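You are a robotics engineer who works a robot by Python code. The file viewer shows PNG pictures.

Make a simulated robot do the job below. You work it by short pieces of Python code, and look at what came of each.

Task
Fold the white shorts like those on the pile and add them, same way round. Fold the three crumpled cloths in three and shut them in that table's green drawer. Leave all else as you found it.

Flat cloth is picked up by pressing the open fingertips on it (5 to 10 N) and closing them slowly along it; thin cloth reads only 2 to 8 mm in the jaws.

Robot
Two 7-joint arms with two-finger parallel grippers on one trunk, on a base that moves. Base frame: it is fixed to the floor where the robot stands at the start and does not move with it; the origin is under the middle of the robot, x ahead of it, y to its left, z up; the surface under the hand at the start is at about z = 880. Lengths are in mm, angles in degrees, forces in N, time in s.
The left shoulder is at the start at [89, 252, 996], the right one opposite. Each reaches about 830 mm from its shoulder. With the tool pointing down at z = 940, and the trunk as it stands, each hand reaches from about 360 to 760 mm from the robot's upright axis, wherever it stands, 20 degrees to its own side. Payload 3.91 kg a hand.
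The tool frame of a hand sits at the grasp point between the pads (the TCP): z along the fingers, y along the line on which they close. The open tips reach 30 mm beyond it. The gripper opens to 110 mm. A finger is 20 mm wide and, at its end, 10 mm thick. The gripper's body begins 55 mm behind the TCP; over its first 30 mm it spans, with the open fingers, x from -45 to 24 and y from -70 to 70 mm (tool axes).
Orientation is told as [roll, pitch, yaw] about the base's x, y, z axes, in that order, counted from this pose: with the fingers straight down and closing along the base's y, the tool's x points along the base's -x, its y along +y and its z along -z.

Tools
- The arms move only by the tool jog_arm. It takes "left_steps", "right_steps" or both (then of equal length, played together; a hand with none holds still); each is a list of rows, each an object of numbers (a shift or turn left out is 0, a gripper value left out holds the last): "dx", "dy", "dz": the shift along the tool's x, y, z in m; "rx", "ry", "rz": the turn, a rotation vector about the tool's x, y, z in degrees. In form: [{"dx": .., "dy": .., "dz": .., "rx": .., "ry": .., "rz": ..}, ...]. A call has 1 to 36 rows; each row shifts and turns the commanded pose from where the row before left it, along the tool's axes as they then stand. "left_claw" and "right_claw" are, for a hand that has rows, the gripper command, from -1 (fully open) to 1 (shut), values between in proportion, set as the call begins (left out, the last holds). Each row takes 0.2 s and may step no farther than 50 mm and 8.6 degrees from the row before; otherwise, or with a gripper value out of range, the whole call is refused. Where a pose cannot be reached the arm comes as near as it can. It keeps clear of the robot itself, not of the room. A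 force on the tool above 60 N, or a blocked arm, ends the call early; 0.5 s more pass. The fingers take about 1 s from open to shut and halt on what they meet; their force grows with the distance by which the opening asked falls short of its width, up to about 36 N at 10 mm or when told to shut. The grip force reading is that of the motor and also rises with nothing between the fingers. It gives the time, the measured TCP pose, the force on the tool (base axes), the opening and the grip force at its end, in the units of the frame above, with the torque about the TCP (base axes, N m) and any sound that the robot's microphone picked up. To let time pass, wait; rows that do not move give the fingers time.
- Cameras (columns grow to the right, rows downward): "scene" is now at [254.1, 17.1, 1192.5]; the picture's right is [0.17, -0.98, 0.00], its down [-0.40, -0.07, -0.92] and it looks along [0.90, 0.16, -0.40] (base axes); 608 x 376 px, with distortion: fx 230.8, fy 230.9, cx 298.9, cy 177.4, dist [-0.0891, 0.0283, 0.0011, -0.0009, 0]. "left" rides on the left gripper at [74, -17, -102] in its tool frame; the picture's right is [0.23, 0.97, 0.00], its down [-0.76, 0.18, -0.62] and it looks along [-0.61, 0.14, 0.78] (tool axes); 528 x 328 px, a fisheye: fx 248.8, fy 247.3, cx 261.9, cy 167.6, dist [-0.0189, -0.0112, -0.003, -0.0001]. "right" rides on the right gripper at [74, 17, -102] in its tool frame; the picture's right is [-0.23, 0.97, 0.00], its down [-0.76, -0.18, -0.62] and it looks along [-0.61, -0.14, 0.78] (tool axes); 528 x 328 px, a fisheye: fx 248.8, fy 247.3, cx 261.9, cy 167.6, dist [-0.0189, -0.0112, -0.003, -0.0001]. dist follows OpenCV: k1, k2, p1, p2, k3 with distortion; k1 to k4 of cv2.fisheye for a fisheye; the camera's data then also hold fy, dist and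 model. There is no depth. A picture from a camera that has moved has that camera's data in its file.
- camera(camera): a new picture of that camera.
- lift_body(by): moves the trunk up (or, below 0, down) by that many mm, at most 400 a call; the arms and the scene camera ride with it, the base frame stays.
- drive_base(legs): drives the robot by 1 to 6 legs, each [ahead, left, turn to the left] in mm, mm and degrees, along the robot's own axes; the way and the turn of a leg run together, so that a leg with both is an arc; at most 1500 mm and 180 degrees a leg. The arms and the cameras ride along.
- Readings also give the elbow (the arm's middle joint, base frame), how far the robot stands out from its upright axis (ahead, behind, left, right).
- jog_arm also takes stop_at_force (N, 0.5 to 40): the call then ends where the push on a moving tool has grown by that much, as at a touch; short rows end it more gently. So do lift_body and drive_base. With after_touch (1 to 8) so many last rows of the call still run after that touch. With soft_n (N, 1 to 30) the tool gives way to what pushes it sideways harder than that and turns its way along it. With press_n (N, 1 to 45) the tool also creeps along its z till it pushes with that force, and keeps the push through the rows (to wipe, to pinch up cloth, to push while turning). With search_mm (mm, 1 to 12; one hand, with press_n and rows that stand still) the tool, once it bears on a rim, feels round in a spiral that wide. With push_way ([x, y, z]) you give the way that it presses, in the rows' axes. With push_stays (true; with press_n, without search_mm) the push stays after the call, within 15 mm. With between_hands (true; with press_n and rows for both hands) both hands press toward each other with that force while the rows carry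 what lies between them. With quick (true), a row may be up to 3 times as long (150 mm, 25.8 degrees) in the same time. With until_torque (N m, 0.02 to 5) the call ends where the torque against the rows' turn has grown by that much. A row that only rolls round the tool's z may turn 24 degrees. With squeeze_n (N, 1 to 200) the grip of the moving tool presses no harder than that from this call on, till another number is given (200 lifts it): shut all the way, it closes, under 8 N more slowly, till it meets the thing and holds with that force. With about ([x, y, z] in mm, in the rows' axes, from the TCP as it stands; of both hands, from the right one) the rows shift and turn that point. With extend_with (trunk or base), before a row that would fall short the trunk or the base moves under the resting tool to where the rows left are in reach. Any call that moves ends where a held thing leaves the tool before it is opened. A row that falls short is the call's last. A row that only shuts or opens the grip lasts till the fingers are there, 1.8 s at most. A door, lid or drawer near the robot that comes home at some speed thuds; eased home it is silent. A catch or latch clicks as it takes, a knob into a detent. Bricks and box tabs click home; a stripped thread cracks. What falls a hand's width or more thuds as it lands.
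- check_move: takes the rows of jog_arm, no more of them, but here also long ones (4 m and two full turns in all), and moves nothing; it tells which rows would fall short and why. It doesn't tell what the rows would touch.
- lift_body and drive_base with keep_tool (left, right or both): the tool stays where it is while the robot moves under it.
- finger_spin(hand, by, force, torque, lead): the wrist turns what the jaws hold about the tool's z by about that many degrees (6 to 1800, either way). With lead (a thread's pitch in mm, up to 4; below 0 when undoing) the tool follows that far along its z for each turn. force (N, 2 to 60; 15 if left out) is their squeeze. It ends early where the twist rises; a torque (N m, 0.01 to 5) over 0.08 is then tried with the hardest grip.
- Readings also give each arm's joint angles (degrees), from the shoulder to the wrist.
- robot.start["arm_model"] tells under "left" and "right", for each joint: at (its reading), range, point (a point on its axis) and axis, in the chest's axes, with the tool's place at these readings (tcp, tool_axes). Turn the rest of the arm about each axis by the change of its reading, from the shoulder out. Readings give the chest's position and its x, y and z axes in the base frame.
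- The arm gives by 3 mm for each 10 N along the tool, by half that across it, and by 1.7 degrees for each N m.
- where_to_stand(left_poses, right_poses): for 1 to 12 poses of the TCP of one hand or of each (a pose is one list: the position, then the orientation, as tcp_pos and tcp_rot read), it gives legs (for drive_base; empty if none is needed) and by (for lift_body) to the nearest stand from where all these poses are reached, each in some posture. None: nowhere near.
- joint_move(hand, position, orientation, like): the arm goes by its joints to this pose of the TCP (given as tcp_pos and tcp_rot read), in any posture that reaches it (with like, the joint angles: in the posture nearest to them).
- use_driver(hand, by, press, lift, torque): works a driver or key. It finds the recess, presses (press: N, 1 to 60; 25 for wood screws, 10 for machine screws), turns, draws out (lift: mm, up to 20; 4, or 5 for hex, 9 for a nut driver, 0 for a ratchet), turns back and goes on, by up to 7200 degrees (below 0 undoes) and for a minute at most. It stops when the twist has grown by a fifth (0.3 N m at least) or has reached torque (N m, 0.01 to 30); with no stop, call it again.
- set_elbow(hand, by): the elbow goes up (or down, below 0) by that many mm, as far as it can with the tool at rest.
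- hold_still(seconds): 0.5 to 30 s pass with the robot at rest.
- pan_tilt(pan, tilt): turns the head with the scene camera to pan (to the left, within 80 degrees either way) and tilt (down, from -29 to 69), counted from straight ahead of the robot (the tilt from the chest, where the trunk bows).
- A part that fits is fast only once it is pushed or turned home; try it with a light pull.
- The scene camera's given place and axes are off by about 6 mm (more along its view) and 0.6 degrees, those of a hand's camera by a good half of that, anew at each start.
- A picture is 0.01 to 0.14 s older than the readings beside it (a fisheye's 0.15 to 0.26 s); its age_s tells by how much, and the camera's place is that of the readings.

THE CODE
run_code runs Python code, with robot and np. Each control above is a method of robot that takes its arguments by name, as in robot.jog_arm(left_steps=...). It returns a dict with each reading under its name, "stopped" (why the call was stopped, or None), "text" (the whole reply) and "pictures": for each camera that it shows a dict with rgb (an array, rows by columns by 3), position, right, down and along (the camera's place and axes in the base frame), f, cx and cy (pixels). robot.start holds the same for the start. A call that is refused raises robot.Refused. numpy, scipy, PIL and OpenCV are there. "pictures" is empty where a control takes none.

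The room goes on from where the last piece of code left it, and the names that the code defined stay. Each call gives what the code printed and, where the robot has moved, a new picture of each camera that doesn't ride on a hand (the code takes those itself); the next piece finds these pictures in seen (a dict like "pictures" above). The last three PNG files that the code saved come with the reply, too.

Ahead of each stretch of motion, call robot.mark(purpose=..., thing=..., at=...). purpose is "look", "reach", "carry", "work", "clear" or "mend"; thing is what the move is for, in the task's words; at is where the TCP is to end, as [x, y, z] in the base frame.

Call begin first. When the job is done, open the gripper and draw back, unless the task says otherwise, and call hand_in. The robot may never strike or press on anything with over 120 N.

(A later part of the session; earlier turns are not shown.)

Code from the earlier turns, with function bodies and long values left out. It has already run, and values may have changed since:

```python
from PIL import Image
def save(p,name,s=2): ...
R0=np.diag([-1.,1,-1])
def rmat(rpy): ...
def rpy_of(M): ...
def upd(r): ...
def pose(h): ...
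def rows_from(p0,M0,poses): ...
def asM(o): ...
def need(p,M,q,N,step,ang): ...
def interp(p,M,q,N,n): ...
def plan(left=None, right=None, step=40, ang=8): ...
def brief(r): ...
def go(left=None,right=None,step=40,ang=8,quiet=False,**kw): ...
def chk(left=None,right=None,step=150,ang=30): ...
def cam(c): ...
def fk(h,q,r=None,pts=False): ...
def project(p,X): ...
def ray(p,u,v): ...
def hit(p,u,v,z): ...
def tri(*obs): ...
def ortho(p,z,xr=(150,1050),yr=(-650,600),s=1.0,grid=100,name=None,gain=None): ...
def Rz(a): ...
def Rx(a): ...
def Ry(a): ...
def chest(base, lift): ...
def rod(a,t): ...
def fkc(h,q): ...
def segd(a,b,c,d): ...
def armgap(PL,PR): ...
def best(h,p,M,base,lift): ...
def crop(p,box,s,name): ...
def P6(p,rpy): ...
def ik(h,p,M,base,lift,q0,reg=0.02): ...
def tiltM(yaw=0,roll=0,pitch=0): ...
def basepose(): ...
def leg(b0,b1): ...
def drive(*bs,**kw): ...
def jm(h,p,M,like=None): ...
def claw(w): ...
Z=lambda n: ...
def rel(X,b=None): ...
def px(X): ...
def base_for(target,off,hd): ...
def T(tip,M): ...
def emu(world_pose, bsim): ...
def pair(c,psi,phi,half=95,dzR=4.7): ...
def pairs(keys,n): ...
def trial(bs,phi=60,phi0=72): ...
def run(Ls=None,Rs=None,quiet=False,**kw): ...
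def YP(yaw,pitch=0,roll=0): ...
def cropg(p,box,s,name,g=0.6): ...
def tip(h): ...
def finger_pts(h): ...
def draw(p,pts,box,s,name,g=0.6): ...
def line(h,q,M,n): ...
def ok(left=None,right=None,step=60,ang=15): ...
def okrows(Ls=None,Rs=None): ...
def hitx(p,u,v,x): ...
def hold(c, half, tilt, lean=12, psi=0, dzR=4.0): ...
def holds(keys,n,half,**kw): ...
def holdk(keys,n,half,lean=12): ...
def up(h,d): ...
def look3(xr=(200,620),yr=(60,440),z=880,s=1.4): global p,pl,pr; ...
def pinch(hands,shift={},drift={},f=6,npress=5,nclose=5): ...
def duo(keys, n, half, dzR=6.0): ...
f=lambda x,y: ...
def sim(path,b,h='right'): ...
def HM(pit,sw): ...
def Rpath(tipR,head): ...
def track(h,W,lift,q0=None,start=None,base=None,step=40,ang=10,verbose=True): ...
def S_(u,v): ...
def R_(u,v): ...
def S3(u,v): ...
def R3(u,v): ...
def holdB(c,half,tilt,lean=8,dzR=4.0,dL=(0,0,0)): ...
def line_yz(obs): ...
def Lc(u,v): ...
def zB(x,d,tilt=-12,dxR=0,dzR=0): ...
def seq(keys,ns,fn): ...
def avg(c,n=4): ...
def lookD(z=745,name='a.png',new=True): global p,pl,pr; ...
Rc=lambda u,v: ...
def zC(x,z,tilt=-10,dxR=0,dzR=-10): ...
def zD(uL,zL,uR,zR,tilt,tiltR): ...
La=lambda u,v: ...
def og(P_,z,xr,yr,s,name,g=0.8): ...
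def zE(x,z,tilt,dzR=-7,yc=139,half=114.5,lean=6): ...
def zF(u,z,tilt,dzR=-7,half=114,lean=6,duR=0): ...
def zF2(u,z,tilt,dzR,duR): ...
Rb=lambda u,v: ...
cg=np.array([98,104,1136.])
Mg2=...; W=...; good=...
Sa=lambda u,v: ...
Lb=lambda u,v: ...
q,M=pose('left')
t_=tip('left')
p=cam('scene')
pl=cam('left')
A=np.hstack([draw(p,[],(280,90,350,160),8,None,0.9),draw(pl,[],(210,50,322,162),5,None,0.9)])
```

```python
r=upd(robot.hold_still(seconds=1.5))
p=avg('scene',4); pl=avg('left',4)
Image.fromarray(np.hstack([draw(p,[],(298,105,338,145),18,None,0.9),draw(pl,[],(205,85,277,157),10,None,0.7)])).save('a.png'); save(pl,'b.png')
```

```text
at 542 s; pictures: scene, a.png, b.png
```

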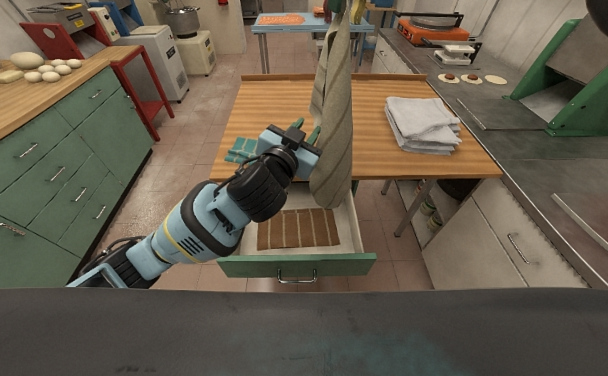

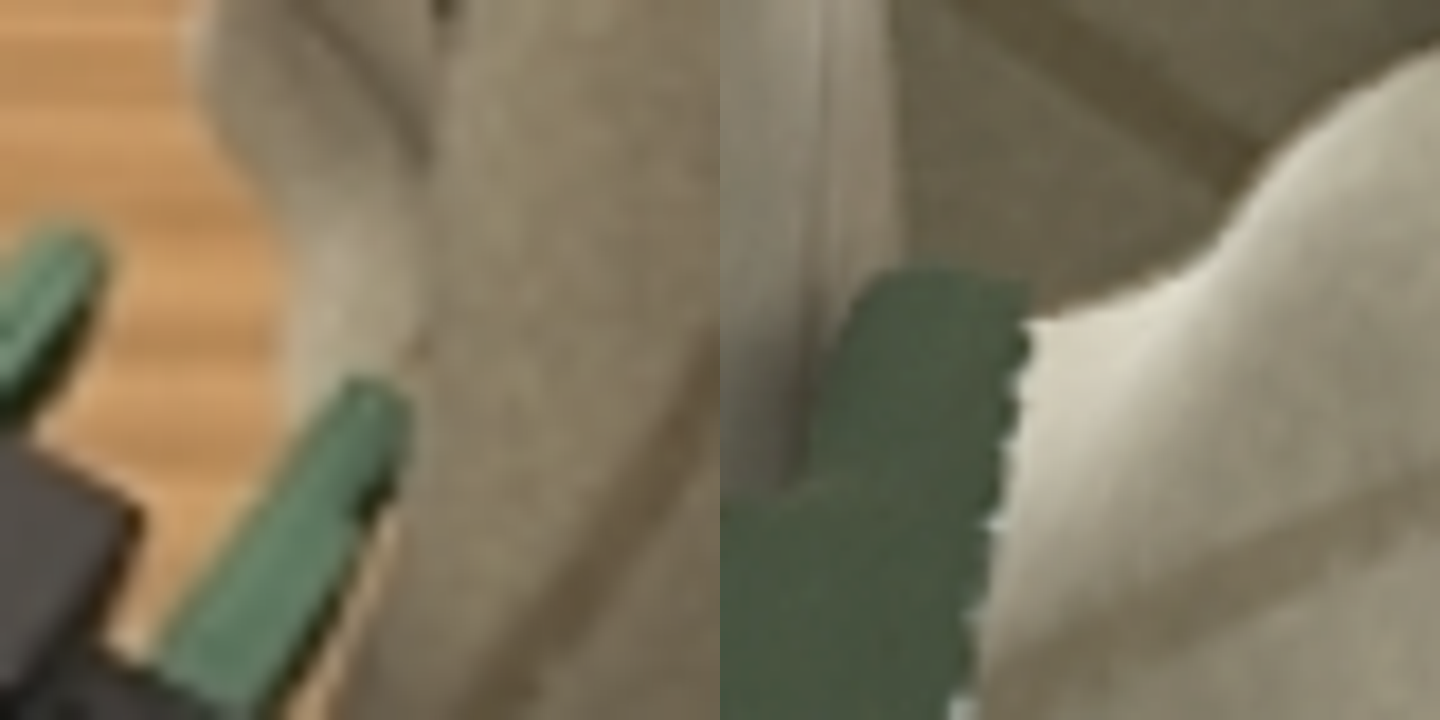

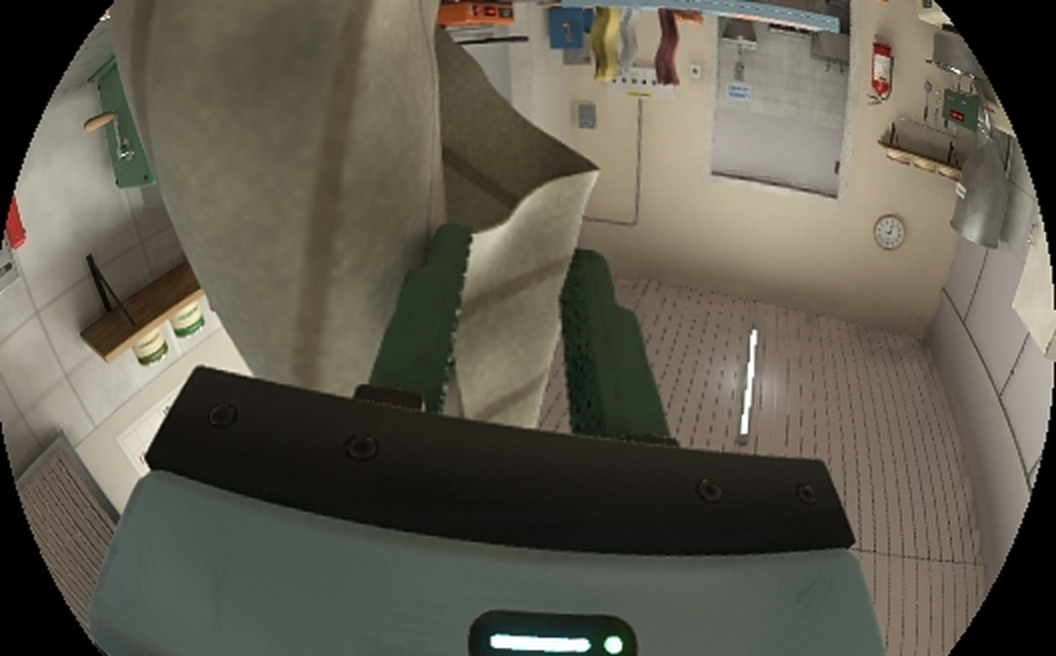

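```python
q,M=pose('left')
r=run([(q+M@[1,-4,0],M),(q+M@[2,-9,0],M),(q+M@[2,-11,2],M),(q+M@[2,-11,5],M),(q+M@[2,-11,8],M)],None,quiet=True)
p=avg('scene',2); pl=avg('left',2)
Image.fromarray(np.hstack([draw(p,[],(298,105,338,145),18,None,0.9),draw(pl,[],(200,60,320,180),6,None,0.7)])).save('a.png')
```

```text
at 544 s; pictures: scene, a.png
```

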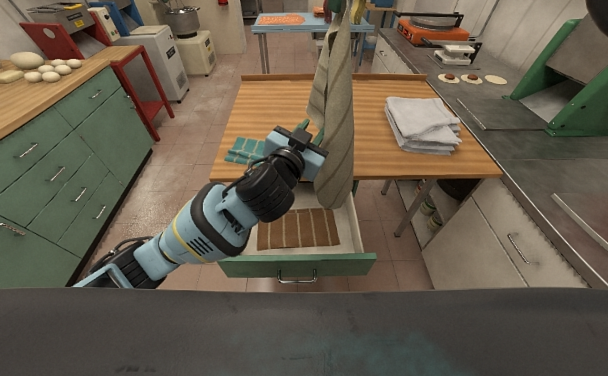

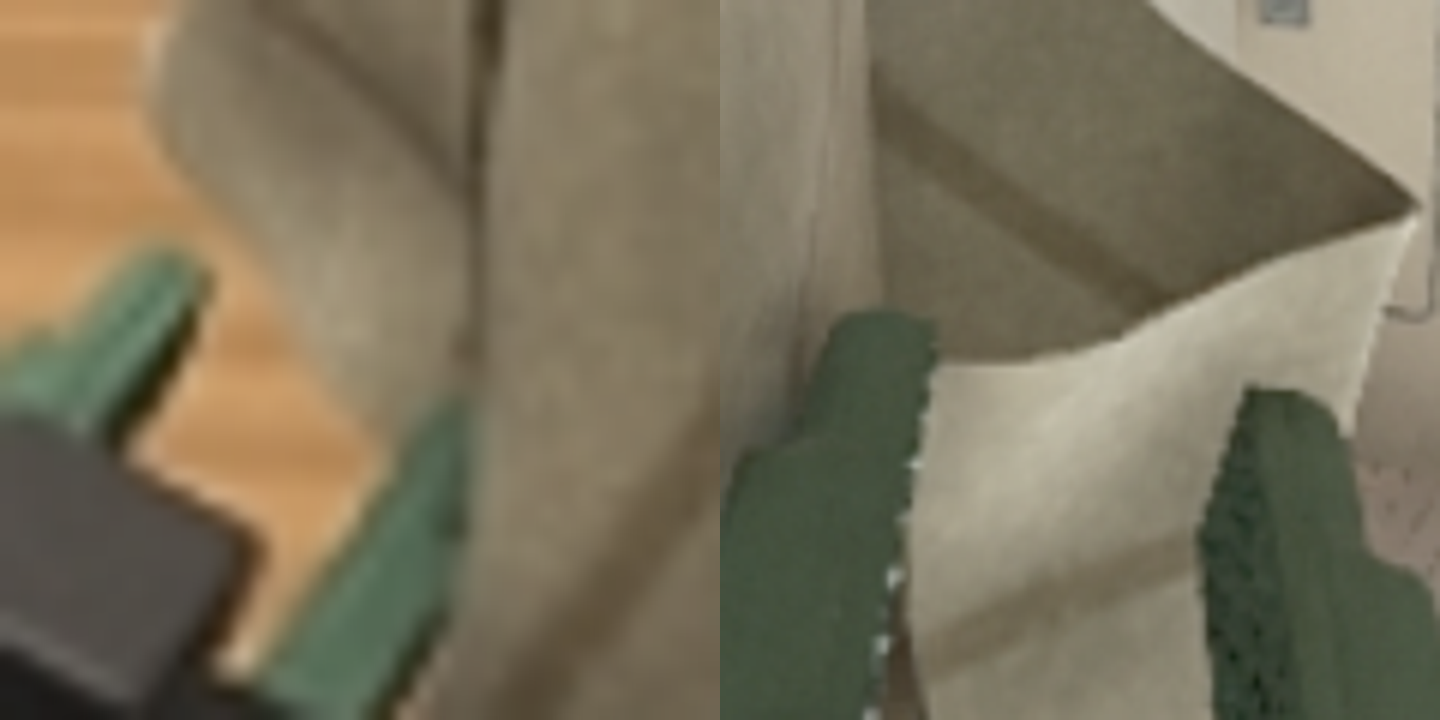

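```python
q,M=pose('left')
Ls=[(q+M@[0,-13*i/4,7*i/4],M) for i in range(1,5)]+[(q+M@[0,-13,7],M)]*2
r=run(Ls,None,left_claw=1,squeeze_n=22,quiet=True); r=upd(robot.jog_arm(left_steps=Z(1))); brief(r)
p=avg('scene',2); pl=avg('left',2)
Image.fromarray(np.hstack([draw(p,[],(298,105,338,145),18,None,0.9),draw(pl,[],(220,70,310,160),8,None,0.7)])).save('a.png')
```

```text
t=545.8 stopped=None base=[-386.3, 136.2, -1.1]
 left [101.3, 86.4, 1133.2] [71.3, -74.0, -96.9] F[-0.6, -0.4, -1.1] w0.0 g9.2
 right [120.8, 67.5, 1389.0] [-8.6, -10.9, 38.6] F[0.0, 0.5, -0.6] w3.0 g18.5
 left joints allow a turn about the tool's z of: [310.0, -80.0]
at 546 s; pictures: scene, a.png
```

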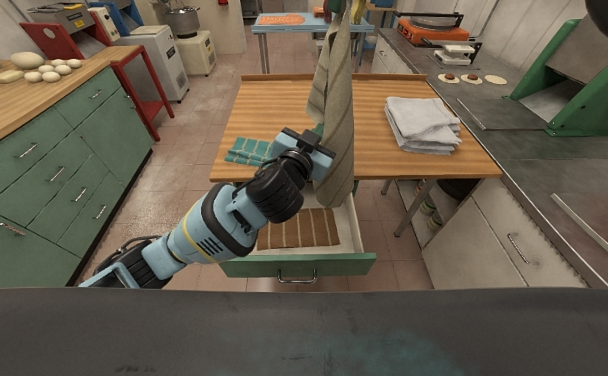

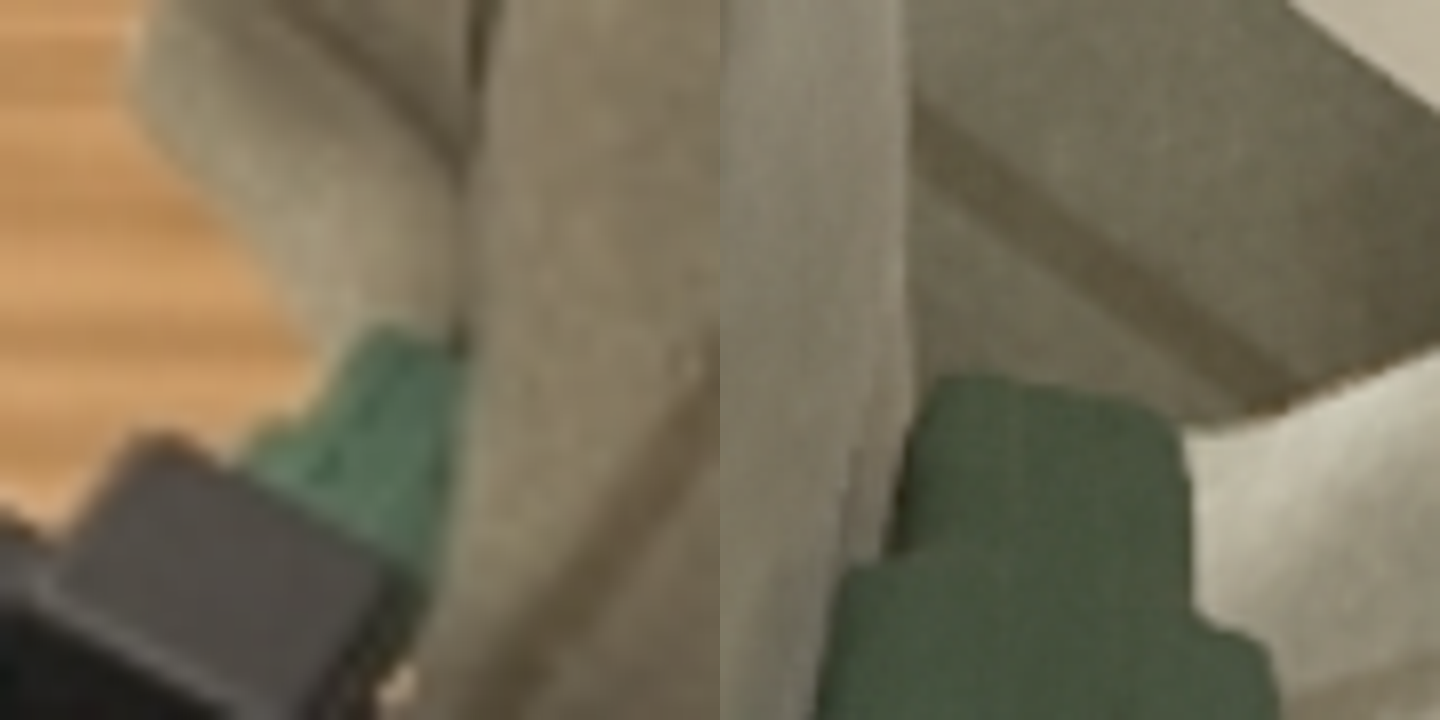

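```python
def rolled(M,a):
    for s in (1,-1):
        N=M@Rz(s*a)
        if N[2,1]>0: return N
q,M=pose('left')
for hdg in (-15,-20,-25):
    Mg=rolled(YP(hdg,-105),32)
    W=[(q+M@[2,14,-30],M),T((80,122,1108),Mg)]
    good=ok(left=W+[T((122,106,1118),Mg),T((122,106,1148),Mg)],step=20,ang=7); print(hdg,good)
    if good: break
Rw=T((132,68,1360),Ry(-14)@Rz(26)@R0); qr,Mr=pose('right')
WR=interp(qr,Mr,*Rw,2)
if good:
    robot.mark(purpose='mend',thing='cream cloth, second corner',at=[float(v) for v in W[-1][0]])
    r=go(left=W,right=WR,step=12,ang=4,left_claw=claw(32)); r=upd(robot.hold_still(seconds=8))
    p=avg('scene',2); pl=avg('left',2)
    Image.fromarray(np.hstack([draw(p,[],(280,85,350,165),11,None,0.9),draw(pl,[],(180,10,356,186),5,None,0.8)])).save('a.png')
```

```text
-15 True
t=549.0 stopped=None base=[-386.3, 136.2, -1.1]
 left [51.6, 129.7, 1099.8] [117.2, -55.1, -127.7] F[-0.5, -0.9, -1.2] w31.9 g0.0
 right [124.4, 68.2, 1388.8] [-6.3, -12.8, 27.1] F[0.1, 0.4, -0.6] w3.0 g18.3
 left joints allow a turn about the tool's z of: [290.0, -140.0] | right joints allow a turn about the tool's z of: [150.0, -190.0]
at 557 s; pictures: scene, a.png
```

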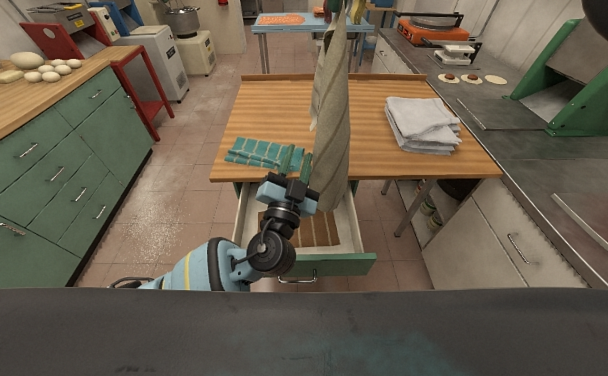

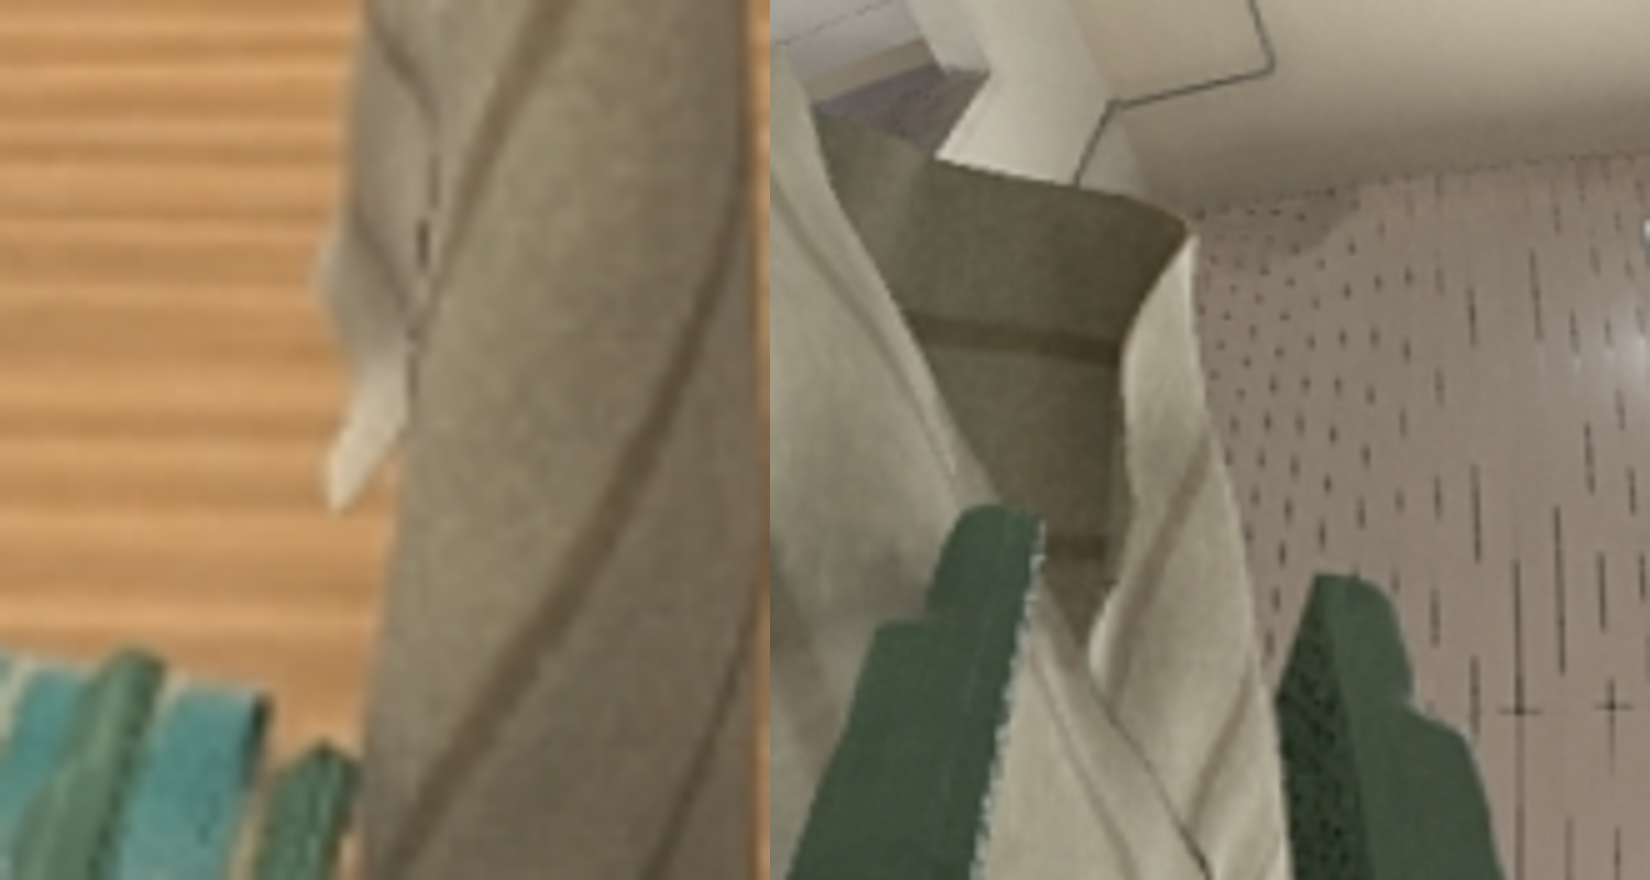

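```python
Sa=lambda u,v:(p,280+u/11-.5,85+v/11-.5); Lb=lambda u,v:(pl,180+(u-770)/5-.5,10+v/5-.5)
q,M=pose('left'); t_=tip('left'); print(M.round(2),t_)
for nm,s_,l_ in (('tip',(335,512),(1110,597)),('tip b',(335,512),(1125,540)),('short edge',(405,425),(1092,665)),('fold',(315,278),(1193,235)),('long edge',(355,370),(1122,350))):
    X,e_=tri(Sa(*s_),Lb(*l_)); print(nm,X.round(1),e_,'tool',(M.T@(X-t_)).round(1))
# body silhouette in the scene at several heights, taken at x=105
for uv in ((410,400),(398,520),(380,630),(362,740)): print('body',hitx(*Sa(*uv),105).round(1))
for uv in ((905,320),(960,445),(1000,505),(1045,585),(1095,690)):
    print('body edge L', hitx(*Lb(*uv),115).round(), hitx(*Lb(*uv),130).round())
draw(pl,[],(225,100,275,165),14,'a.png',0.9)
```

```text
[[ 0.35  0.08  0.93]
 [ 0.45  0.86 -0.25]
 [-0.82  0.51  0.26]] [  79.68947102  122.18158225 1107.84580078]
tip [ 108.9   99.9 1135.1] [np.float64(3.8), np.float64(3.8)] tool [-22.2  -2.8  39.9]
tip b [ 116.6  100.8 1130.3] [np.float64(2.1), np.float64(2.1)] tool [-15.2  -3.8  45.5]
short edge [ 111.    88.  1153.7] [np.float64(3.0), np.float64(3.0)] tool [-42.1  -3.2  49.7]
fold [ 205.9   99.5 1127.1] [np.float64(3.2), np.float64(3.2)] tool [ 18.1   1.  128.4]
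long edge [ 167.5   92.2 1128.2] [np.float64(3.9), np.float64(3.9)] tool [ 0.5 -7.9 94.6]
body [ 105.    90.9 1164.8]
body [ 105.    91.7 1137.9]
body [ 105.    93.9 1111.2]
body [ 105.    96.2 1082.3]
body edge L [ 115.   84. 1080.] [ 130.   74. 1089.]
body edge L [ 115.   81. 1104.] [ 130.   71. 1116.]
body edge L [ 115.   82. 1118.] [ 130.   72. 1131.]
body edge L [ 115.   82. 1137.] [ 130.   72. 1152.]
body edge L [ 115.   80. 1166.] [ 130.   69. 1184.]
at 557 s; pictures: a.png
```

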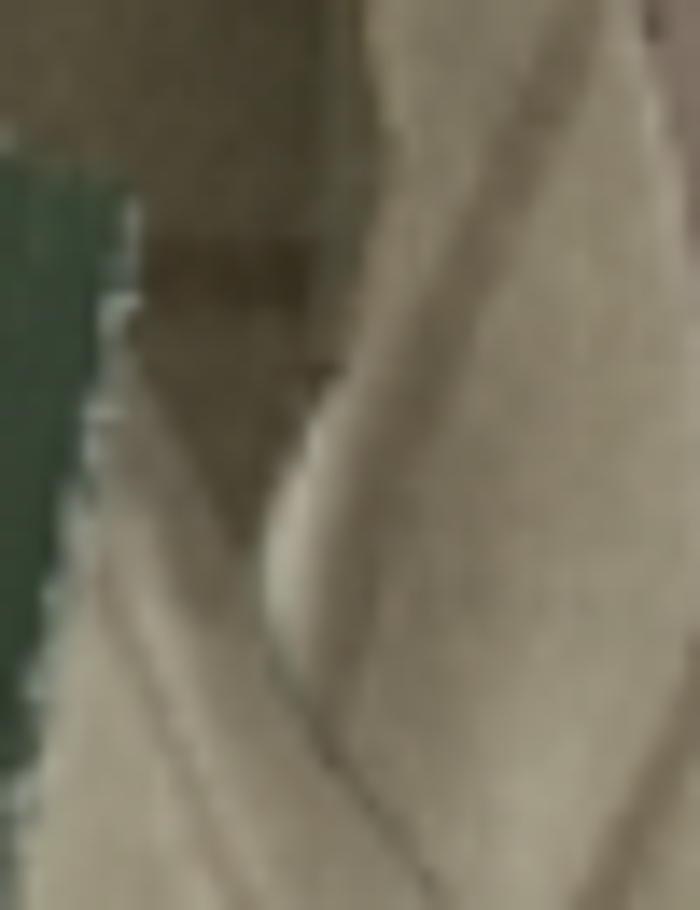

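```python
import inspect
p=avg('scene',3); pl=avg('left',3); pr=avg('right',3)
from PIL import Image
Image.fromarray(p['rgb'].astype('uint8')).resize((1216,752),Image.LANCZOS).save('a.png')
Image.fromarray(pl['rgb'].astype('uint8')).resize((1056,656),Image.LANCZOS).save('b.png')
Image.fromarray(pr['rgb'].astype('uint8')).resize((1056,656),Image.LANCZOS).save('c.png')
```

```text
at 557 s; pictures: a.png, b.png, c.png
```

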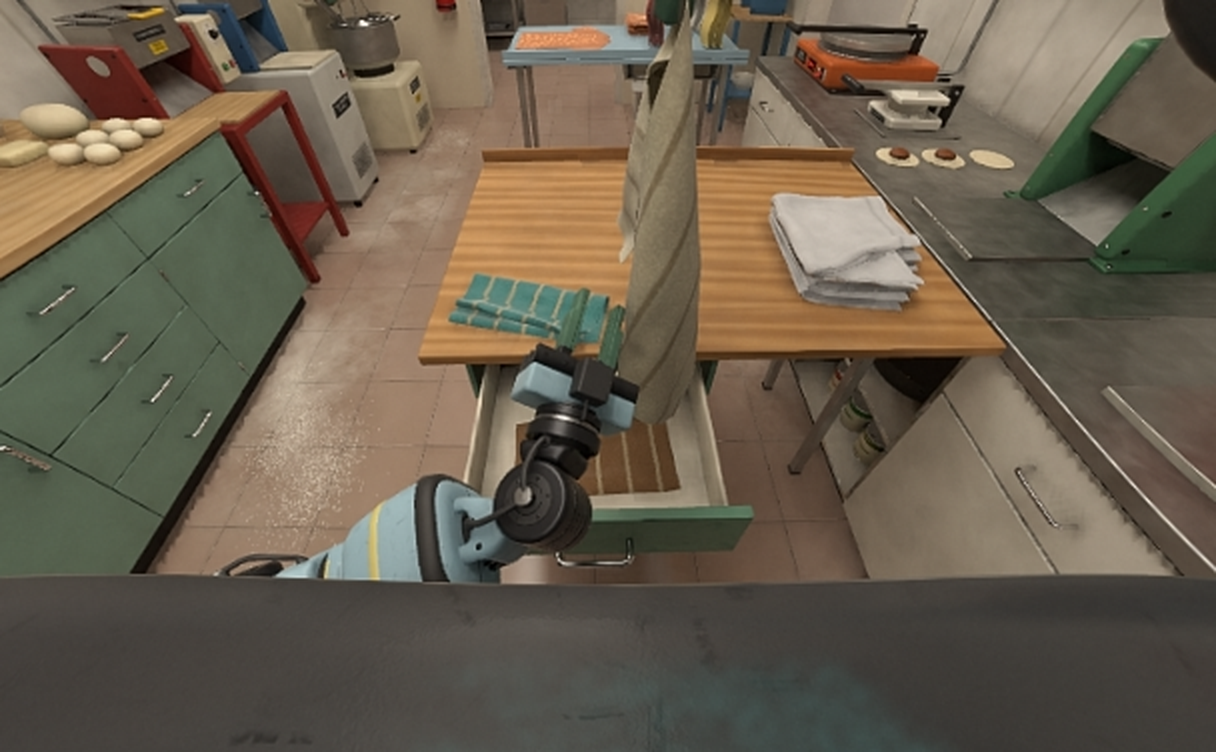

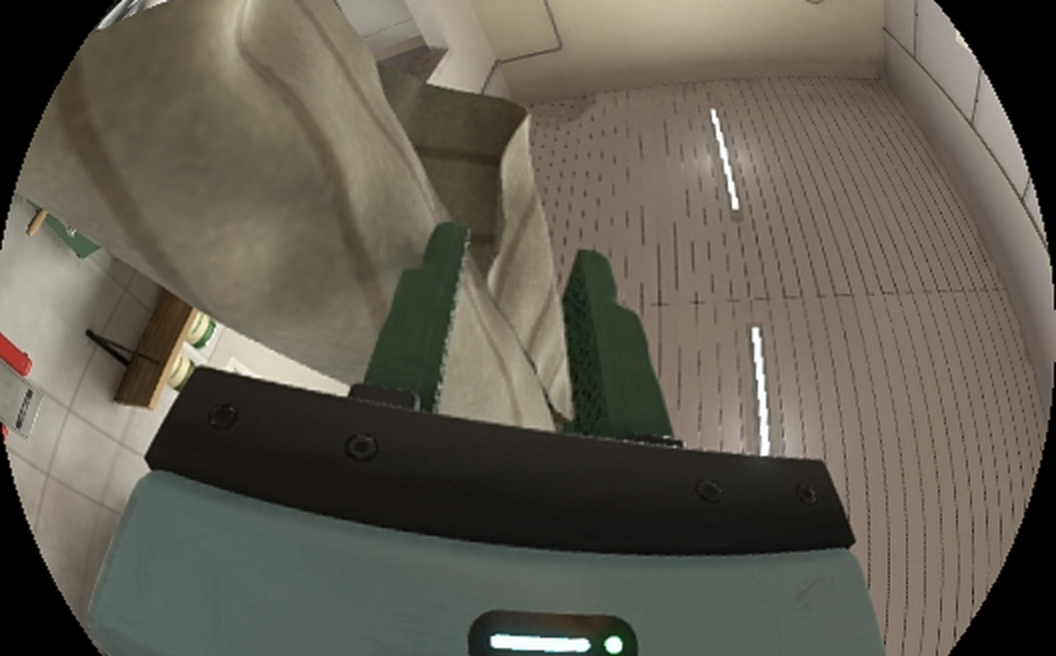

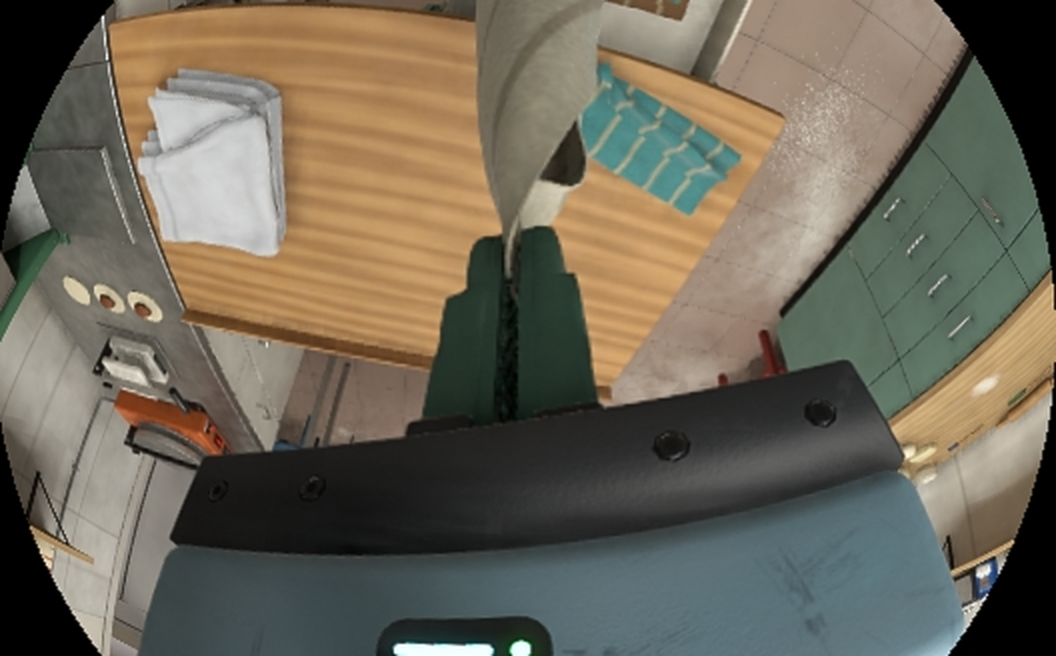

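```python
print(pl['position'].round(1))
def hz(p,u,v):
    d=ray(p,u/2,v/2); return d
for nm,u,v in [('sil',345,10),('sil',380,70),('sil',410,140),('sil',440,205),('sil',480,280),('corner',527,108),('short',503,150),('short',500,200),('short',500,250),('short',487,283),('outer',545,250),('long',470,92),('long',420,80)]:
    d=hz(pl,u,v); c=pl['position']; 
    print(nm,u,v,'head %.1f elev %.1f'%(np.degrees(np.arctan2(d[1],d[0])),np.degrees(np.arcsin(d[2]/np.linalg.norm(d)))),[ (c+d*(x-c[0])/d[0]).round() for x in (90,105,120,140)])
cropg(pl,(150,0,350,220),5,'b.png',0.7)
cropg(p,(270,0,380,220),5,'a.png',0.7)
cropg(pr,(220,0,340,130),7,'c.png',0.7)
```

```text
[ -18.3  173.4 1004.1]
sil 345 10 head -33.0 elev 7.2 [array([  90.,  103., 1020.]), array([ 105.,   93., 1023.]), array([ 120.,   84., 1025.]), array([ 140.,   71., 1028.])]
sil 380 70 head -32.8 elev 15.6 [array([  90.,  104., 1040.]), array([ 105.,   94., 1045.]), array([ 120.,   84., 1050.]), array([ 140.,   71., 1057.])]
sil 410 140 head -33.8 elev 24.5 [array([  90.,  101., 1064.]), array([ 105.,   91., 1072.]), array([ 120.,   81., 1080.]), array([ 140.,   68., 1091.])]
sil 440 205 head -34.6 elev 32.9 [array([  90.,   99., 1089.]), array([ 105.,   88., 1101.]), array([ 120.,   78., 1113.]), array([ 140.,   64., 1128.])]
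sil 480 280 head -35.1 elev 42.7 [array([  90.,   97., 1126.]), array([ 105.,   87., 1143.]), array([ 120.,   76., 1160.]), array([ 140.,   62., 1183.])]
corner 527 108 head -18.9 elev 26.8 [array([  90.,  136., 1062.]), array([ 105.,  131., 1070.]), array([ 120.,  126., 1078.]), array([ 140.,  119., 1088.])]
short 503 150 head -23.8 elev 30.4 [array([  90.,  126., 1073.]), array([ 105.,  119., 1083.]), array([ 120.,  112., 1093.]), array([ 140.,  104., 1105.])]
short 500 200 head -27.0 elev 35.6 [array([  90.,  118., 1091.]), array([ 105.,  111., 1103.]), array([ 120.,  103., 1115.]), array([ 140.,   93., 1131.])]
short 500 250 head -30.2 elev 40.8 [array([  90.,  110., 1112.]), array([ 105.,  102., 1127.]), array([ 120.,   93., 1142.]), array([ 140.,   81., 1162.])]
short 487 283 head -34.4 elev 43.4 [array([  90.,   99., 1128.]), array([ 105.,   89., 1146.]), array([ 120.,   79., 1163.]), array([ 140.,   65., 1186.])]
outer 545 250 head -23.9 elev 42.9 [array([  90.,  125., 1114.]), array([ 105.,  119., 1130.]), array([ 120.,  112., 1145.]), array([ 140.,  103., 1165.])]
long 470 92 head -24.6 elev 22.6 [array([  90.,  124., 1054.]), array([ 105.,  117., 1061.]), array([ 120.,  110., 1067.]), array([ 140.,  101., 1077.])]
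long 420 80 head -29.3 elev 18.8 [array([  90.,  113., 1046.]), array([ 105.,  104., 1052.]), array([ 120.,   96., 1058.]), array([ 140.,   85., 1066.])]
at 557 s; pictures: b.png, a.png, c.png
```

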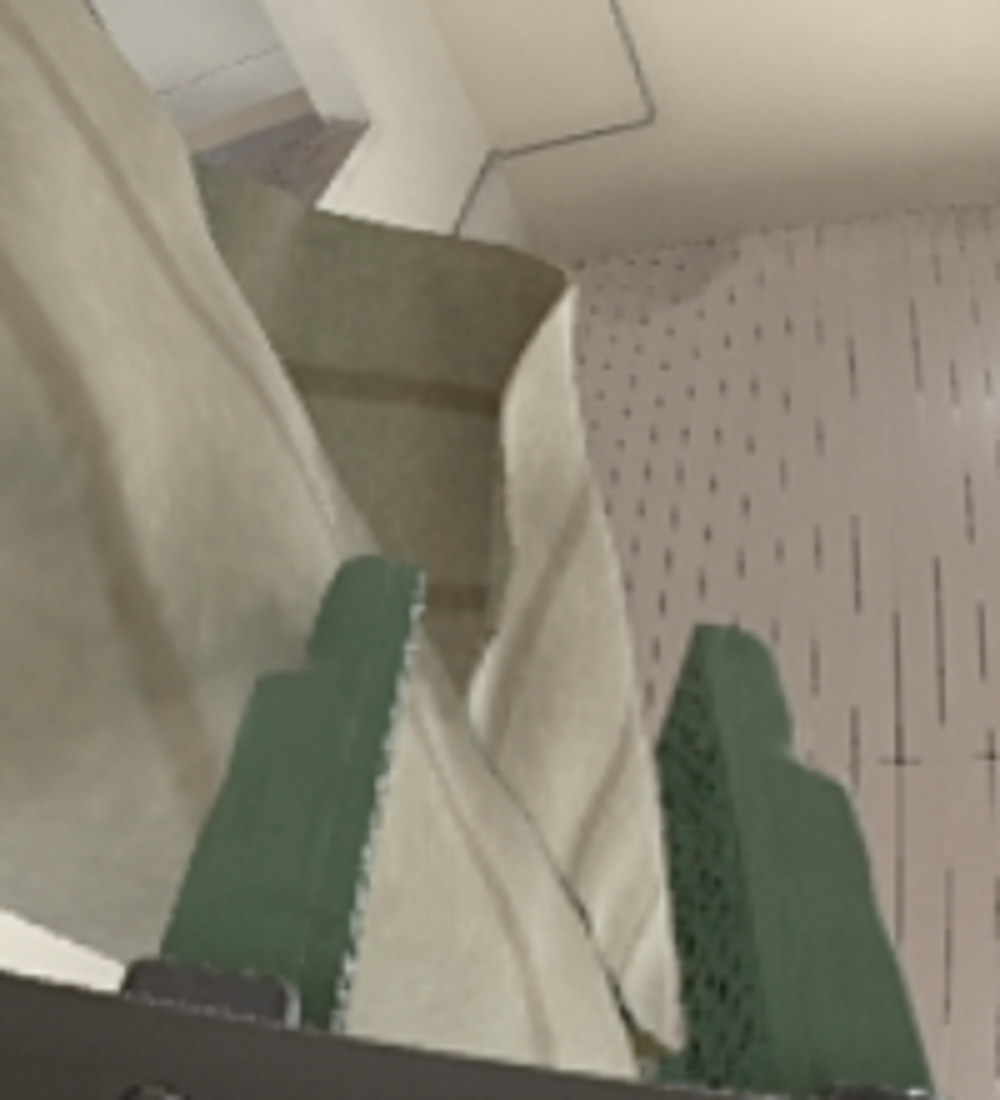

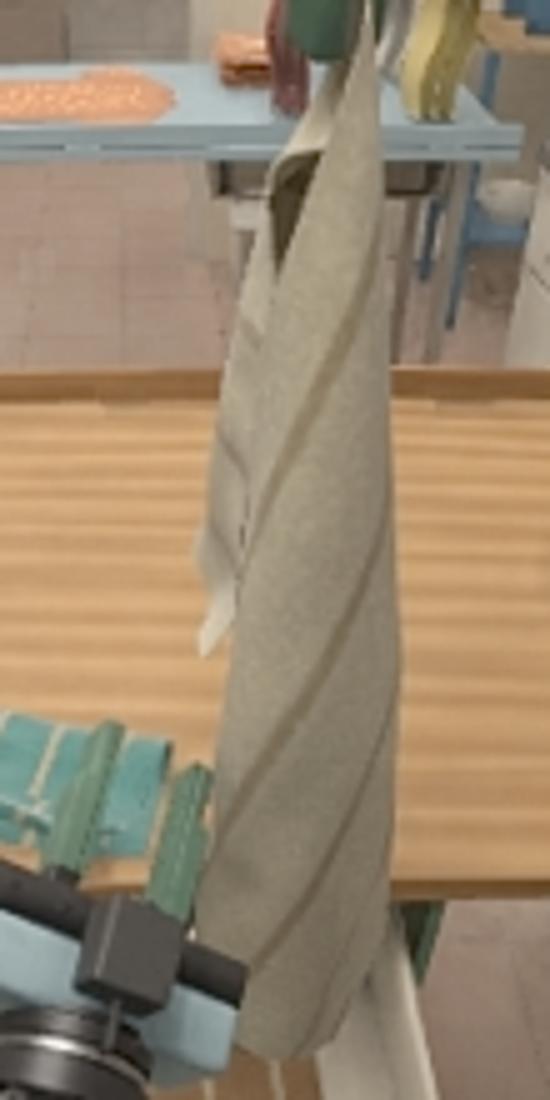

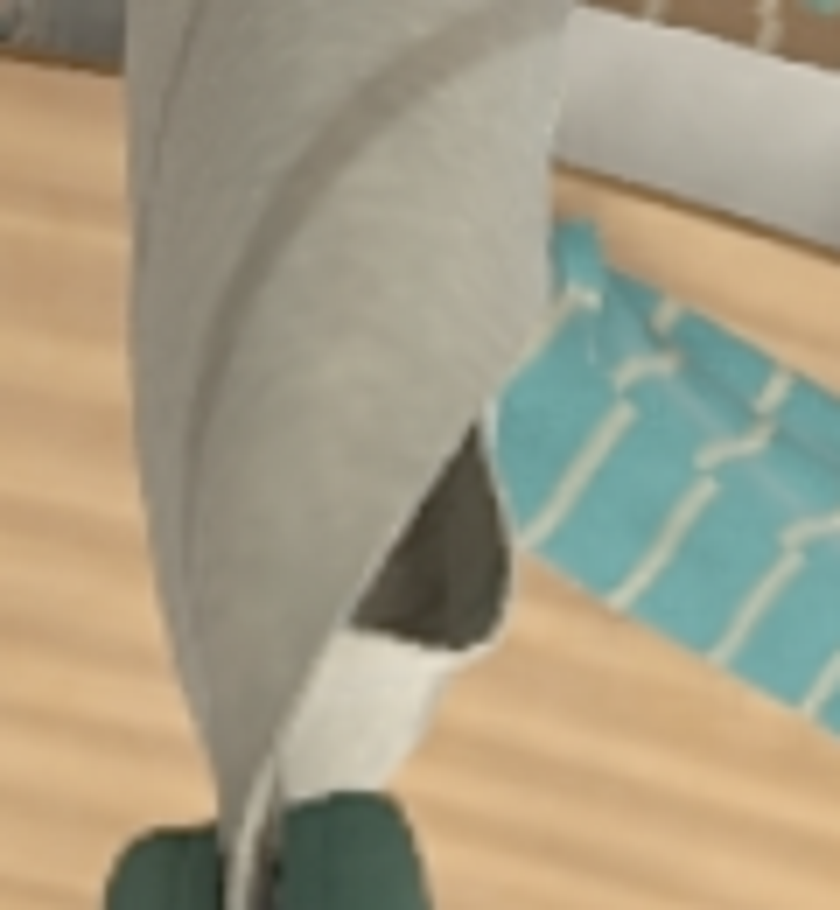

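```python
M1=rolled(YP(-27,-105),32); print(M1.round(2))
def tipsE(E,M,w=32): return np.array(E,float)+(w/2+3)*M[:,1]+10*M[:,0]
t1=tipsE((131,87,1116),M1); t2=tipsE((131,89,1150),M1); print(t1,t2)
W=[T(t1-35*M1[:,2]+[0,2,0],M1),T(t1,M1)]
if ok(left=W+[T(t2,M1)]):
    robot.mark(purpose='reach',thing='cream cloth, second corner',at=list(W[-1][0]))
    go(left=W,step=12,ang=5)
    robot.hold_still(seconds=0.6)
    p=avg('scene',2); pl=avg('left',2)
    cropg(pl,(150,0,350,220),5,'b.png',0.7)
    cropg(p,(270,60,380,220),6,'a.png',0.7)
```

```text
[[ 0.44  0.26  0.86]
 [ 0.37  0.82 -0.44]
 [-0.82  0.51  0.26]]
[ 140.35468854  106.26491701 1117.53387578] [ 140.35468854  108.26491701 1151.53387578]
t=558.9 stopped=None base=[-386.3, 136.2, -1.1]
 left [114.9, 118.7, 1109.7] [116.9, -55.0, -139.3] F[-0.6, -0.5, -1.0] w31.9 g0.2
 right [124.9, 68.1, 1388.7] [-6.3, -12.8, 27.2] F[0.0, 0.5, -0.7] w3.0 g18.3
 left joints allow a turn about the tool's z of: [290.0, -170.0]
at 560 s; pictures: scene, b.png, a.png
```

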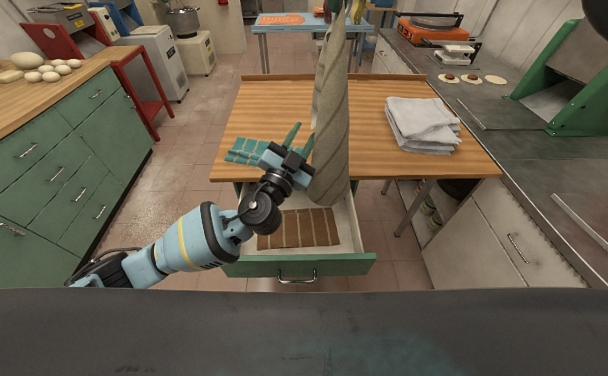

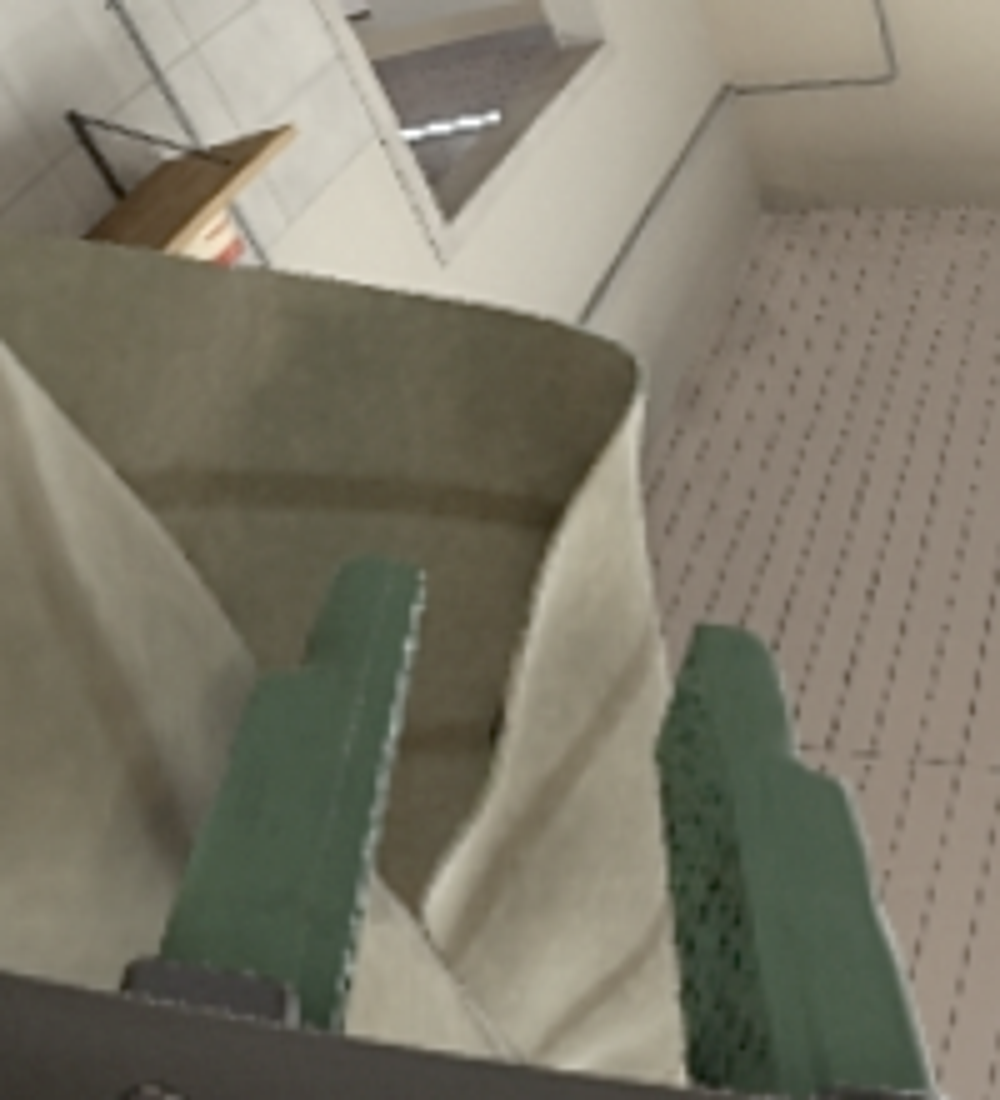

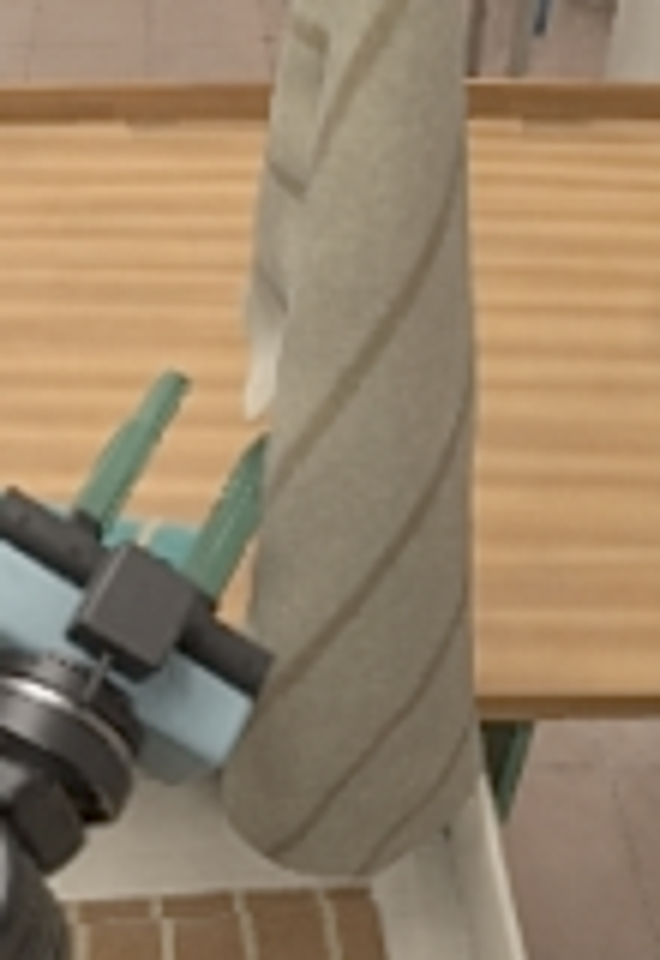

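```python
q,M=pose('left'); t=tip('left')
for uv in [(505,720),(492,775),(470,820),(428,905)]:
    X,e=tri((p,270+252/6-.5,60+418/6-.5),(pl,150+uv[0]/5-.5,uv[1]/5-.5)); print(uv,X.round(),e,((X-t)@M).round())
pts=[t+M@np.array([a,b,c]) for a in (-10,10) for b in (-19,13) for c in (0,-10,-20,-30)]
draw(pl,pts,(150,0,350,220),5,'b.png',0.7);
```

```text
(505, 720) [ 134.   98. 1123.] [np.float64(0.2), np.float64(0.2)] [-11.  -5.  -1.]
(492, 775) [ 128.   98. 1127.] [np.float64(0.5), np.float64(0.5)] [-16.  -4.  -5.]
(470, 820) [ 123.   98. 1130.] [np.float64(1.8), np.float64(1.8)] [-21.  -5.  -9.]
(428, 905) [ 113.   96. 1136.] [np.float64(4.2), np.float64(4.2)] [-30.  -5. -15.]
at 560 s; pictures: b.png
```

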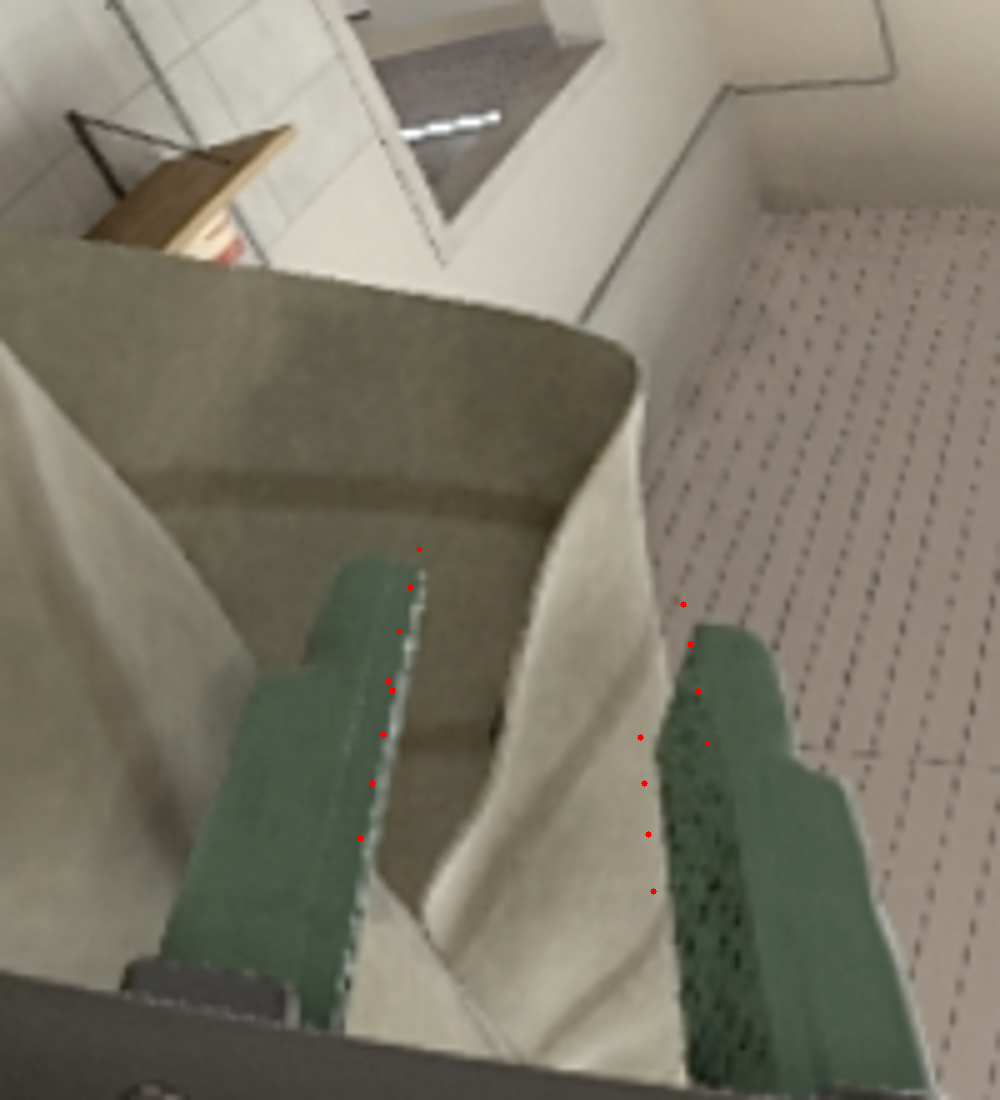

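```python
W=[T((141,102,1134),M1),T((143,100,1148),M1)]
robot.mark(purpose='reach',thing='cream cloth, second corner',at=list(W[-1][0]))
go(left=W,step=8,ang=5)
p=avg('scene',2); pl=avg('left',2)
cropg(pl,(150,0,350,220),5,'b.png',0.7)
cropg(p,(270,60,380,220),6,'a.png',0.7)
```

```text
t=561.4 stopped=None base=[-386.3, 136.2, -1.1]
 left [117.2, 113.0, 1140.1] [116.9, -55.0, -139.9] F[-0.7, -0.6, -1.1] w31.9 g0.0
 right [124.8, 68.2, 1388.8] [-6.3, -12.8, 27.2] F[0.2, 0.4, -0.6] w3.0 g18.5
 left joints allow a turn about the tool's z of: [290.0, -150.0]
at 563 s; pictures: scene, b.png, a.png
```

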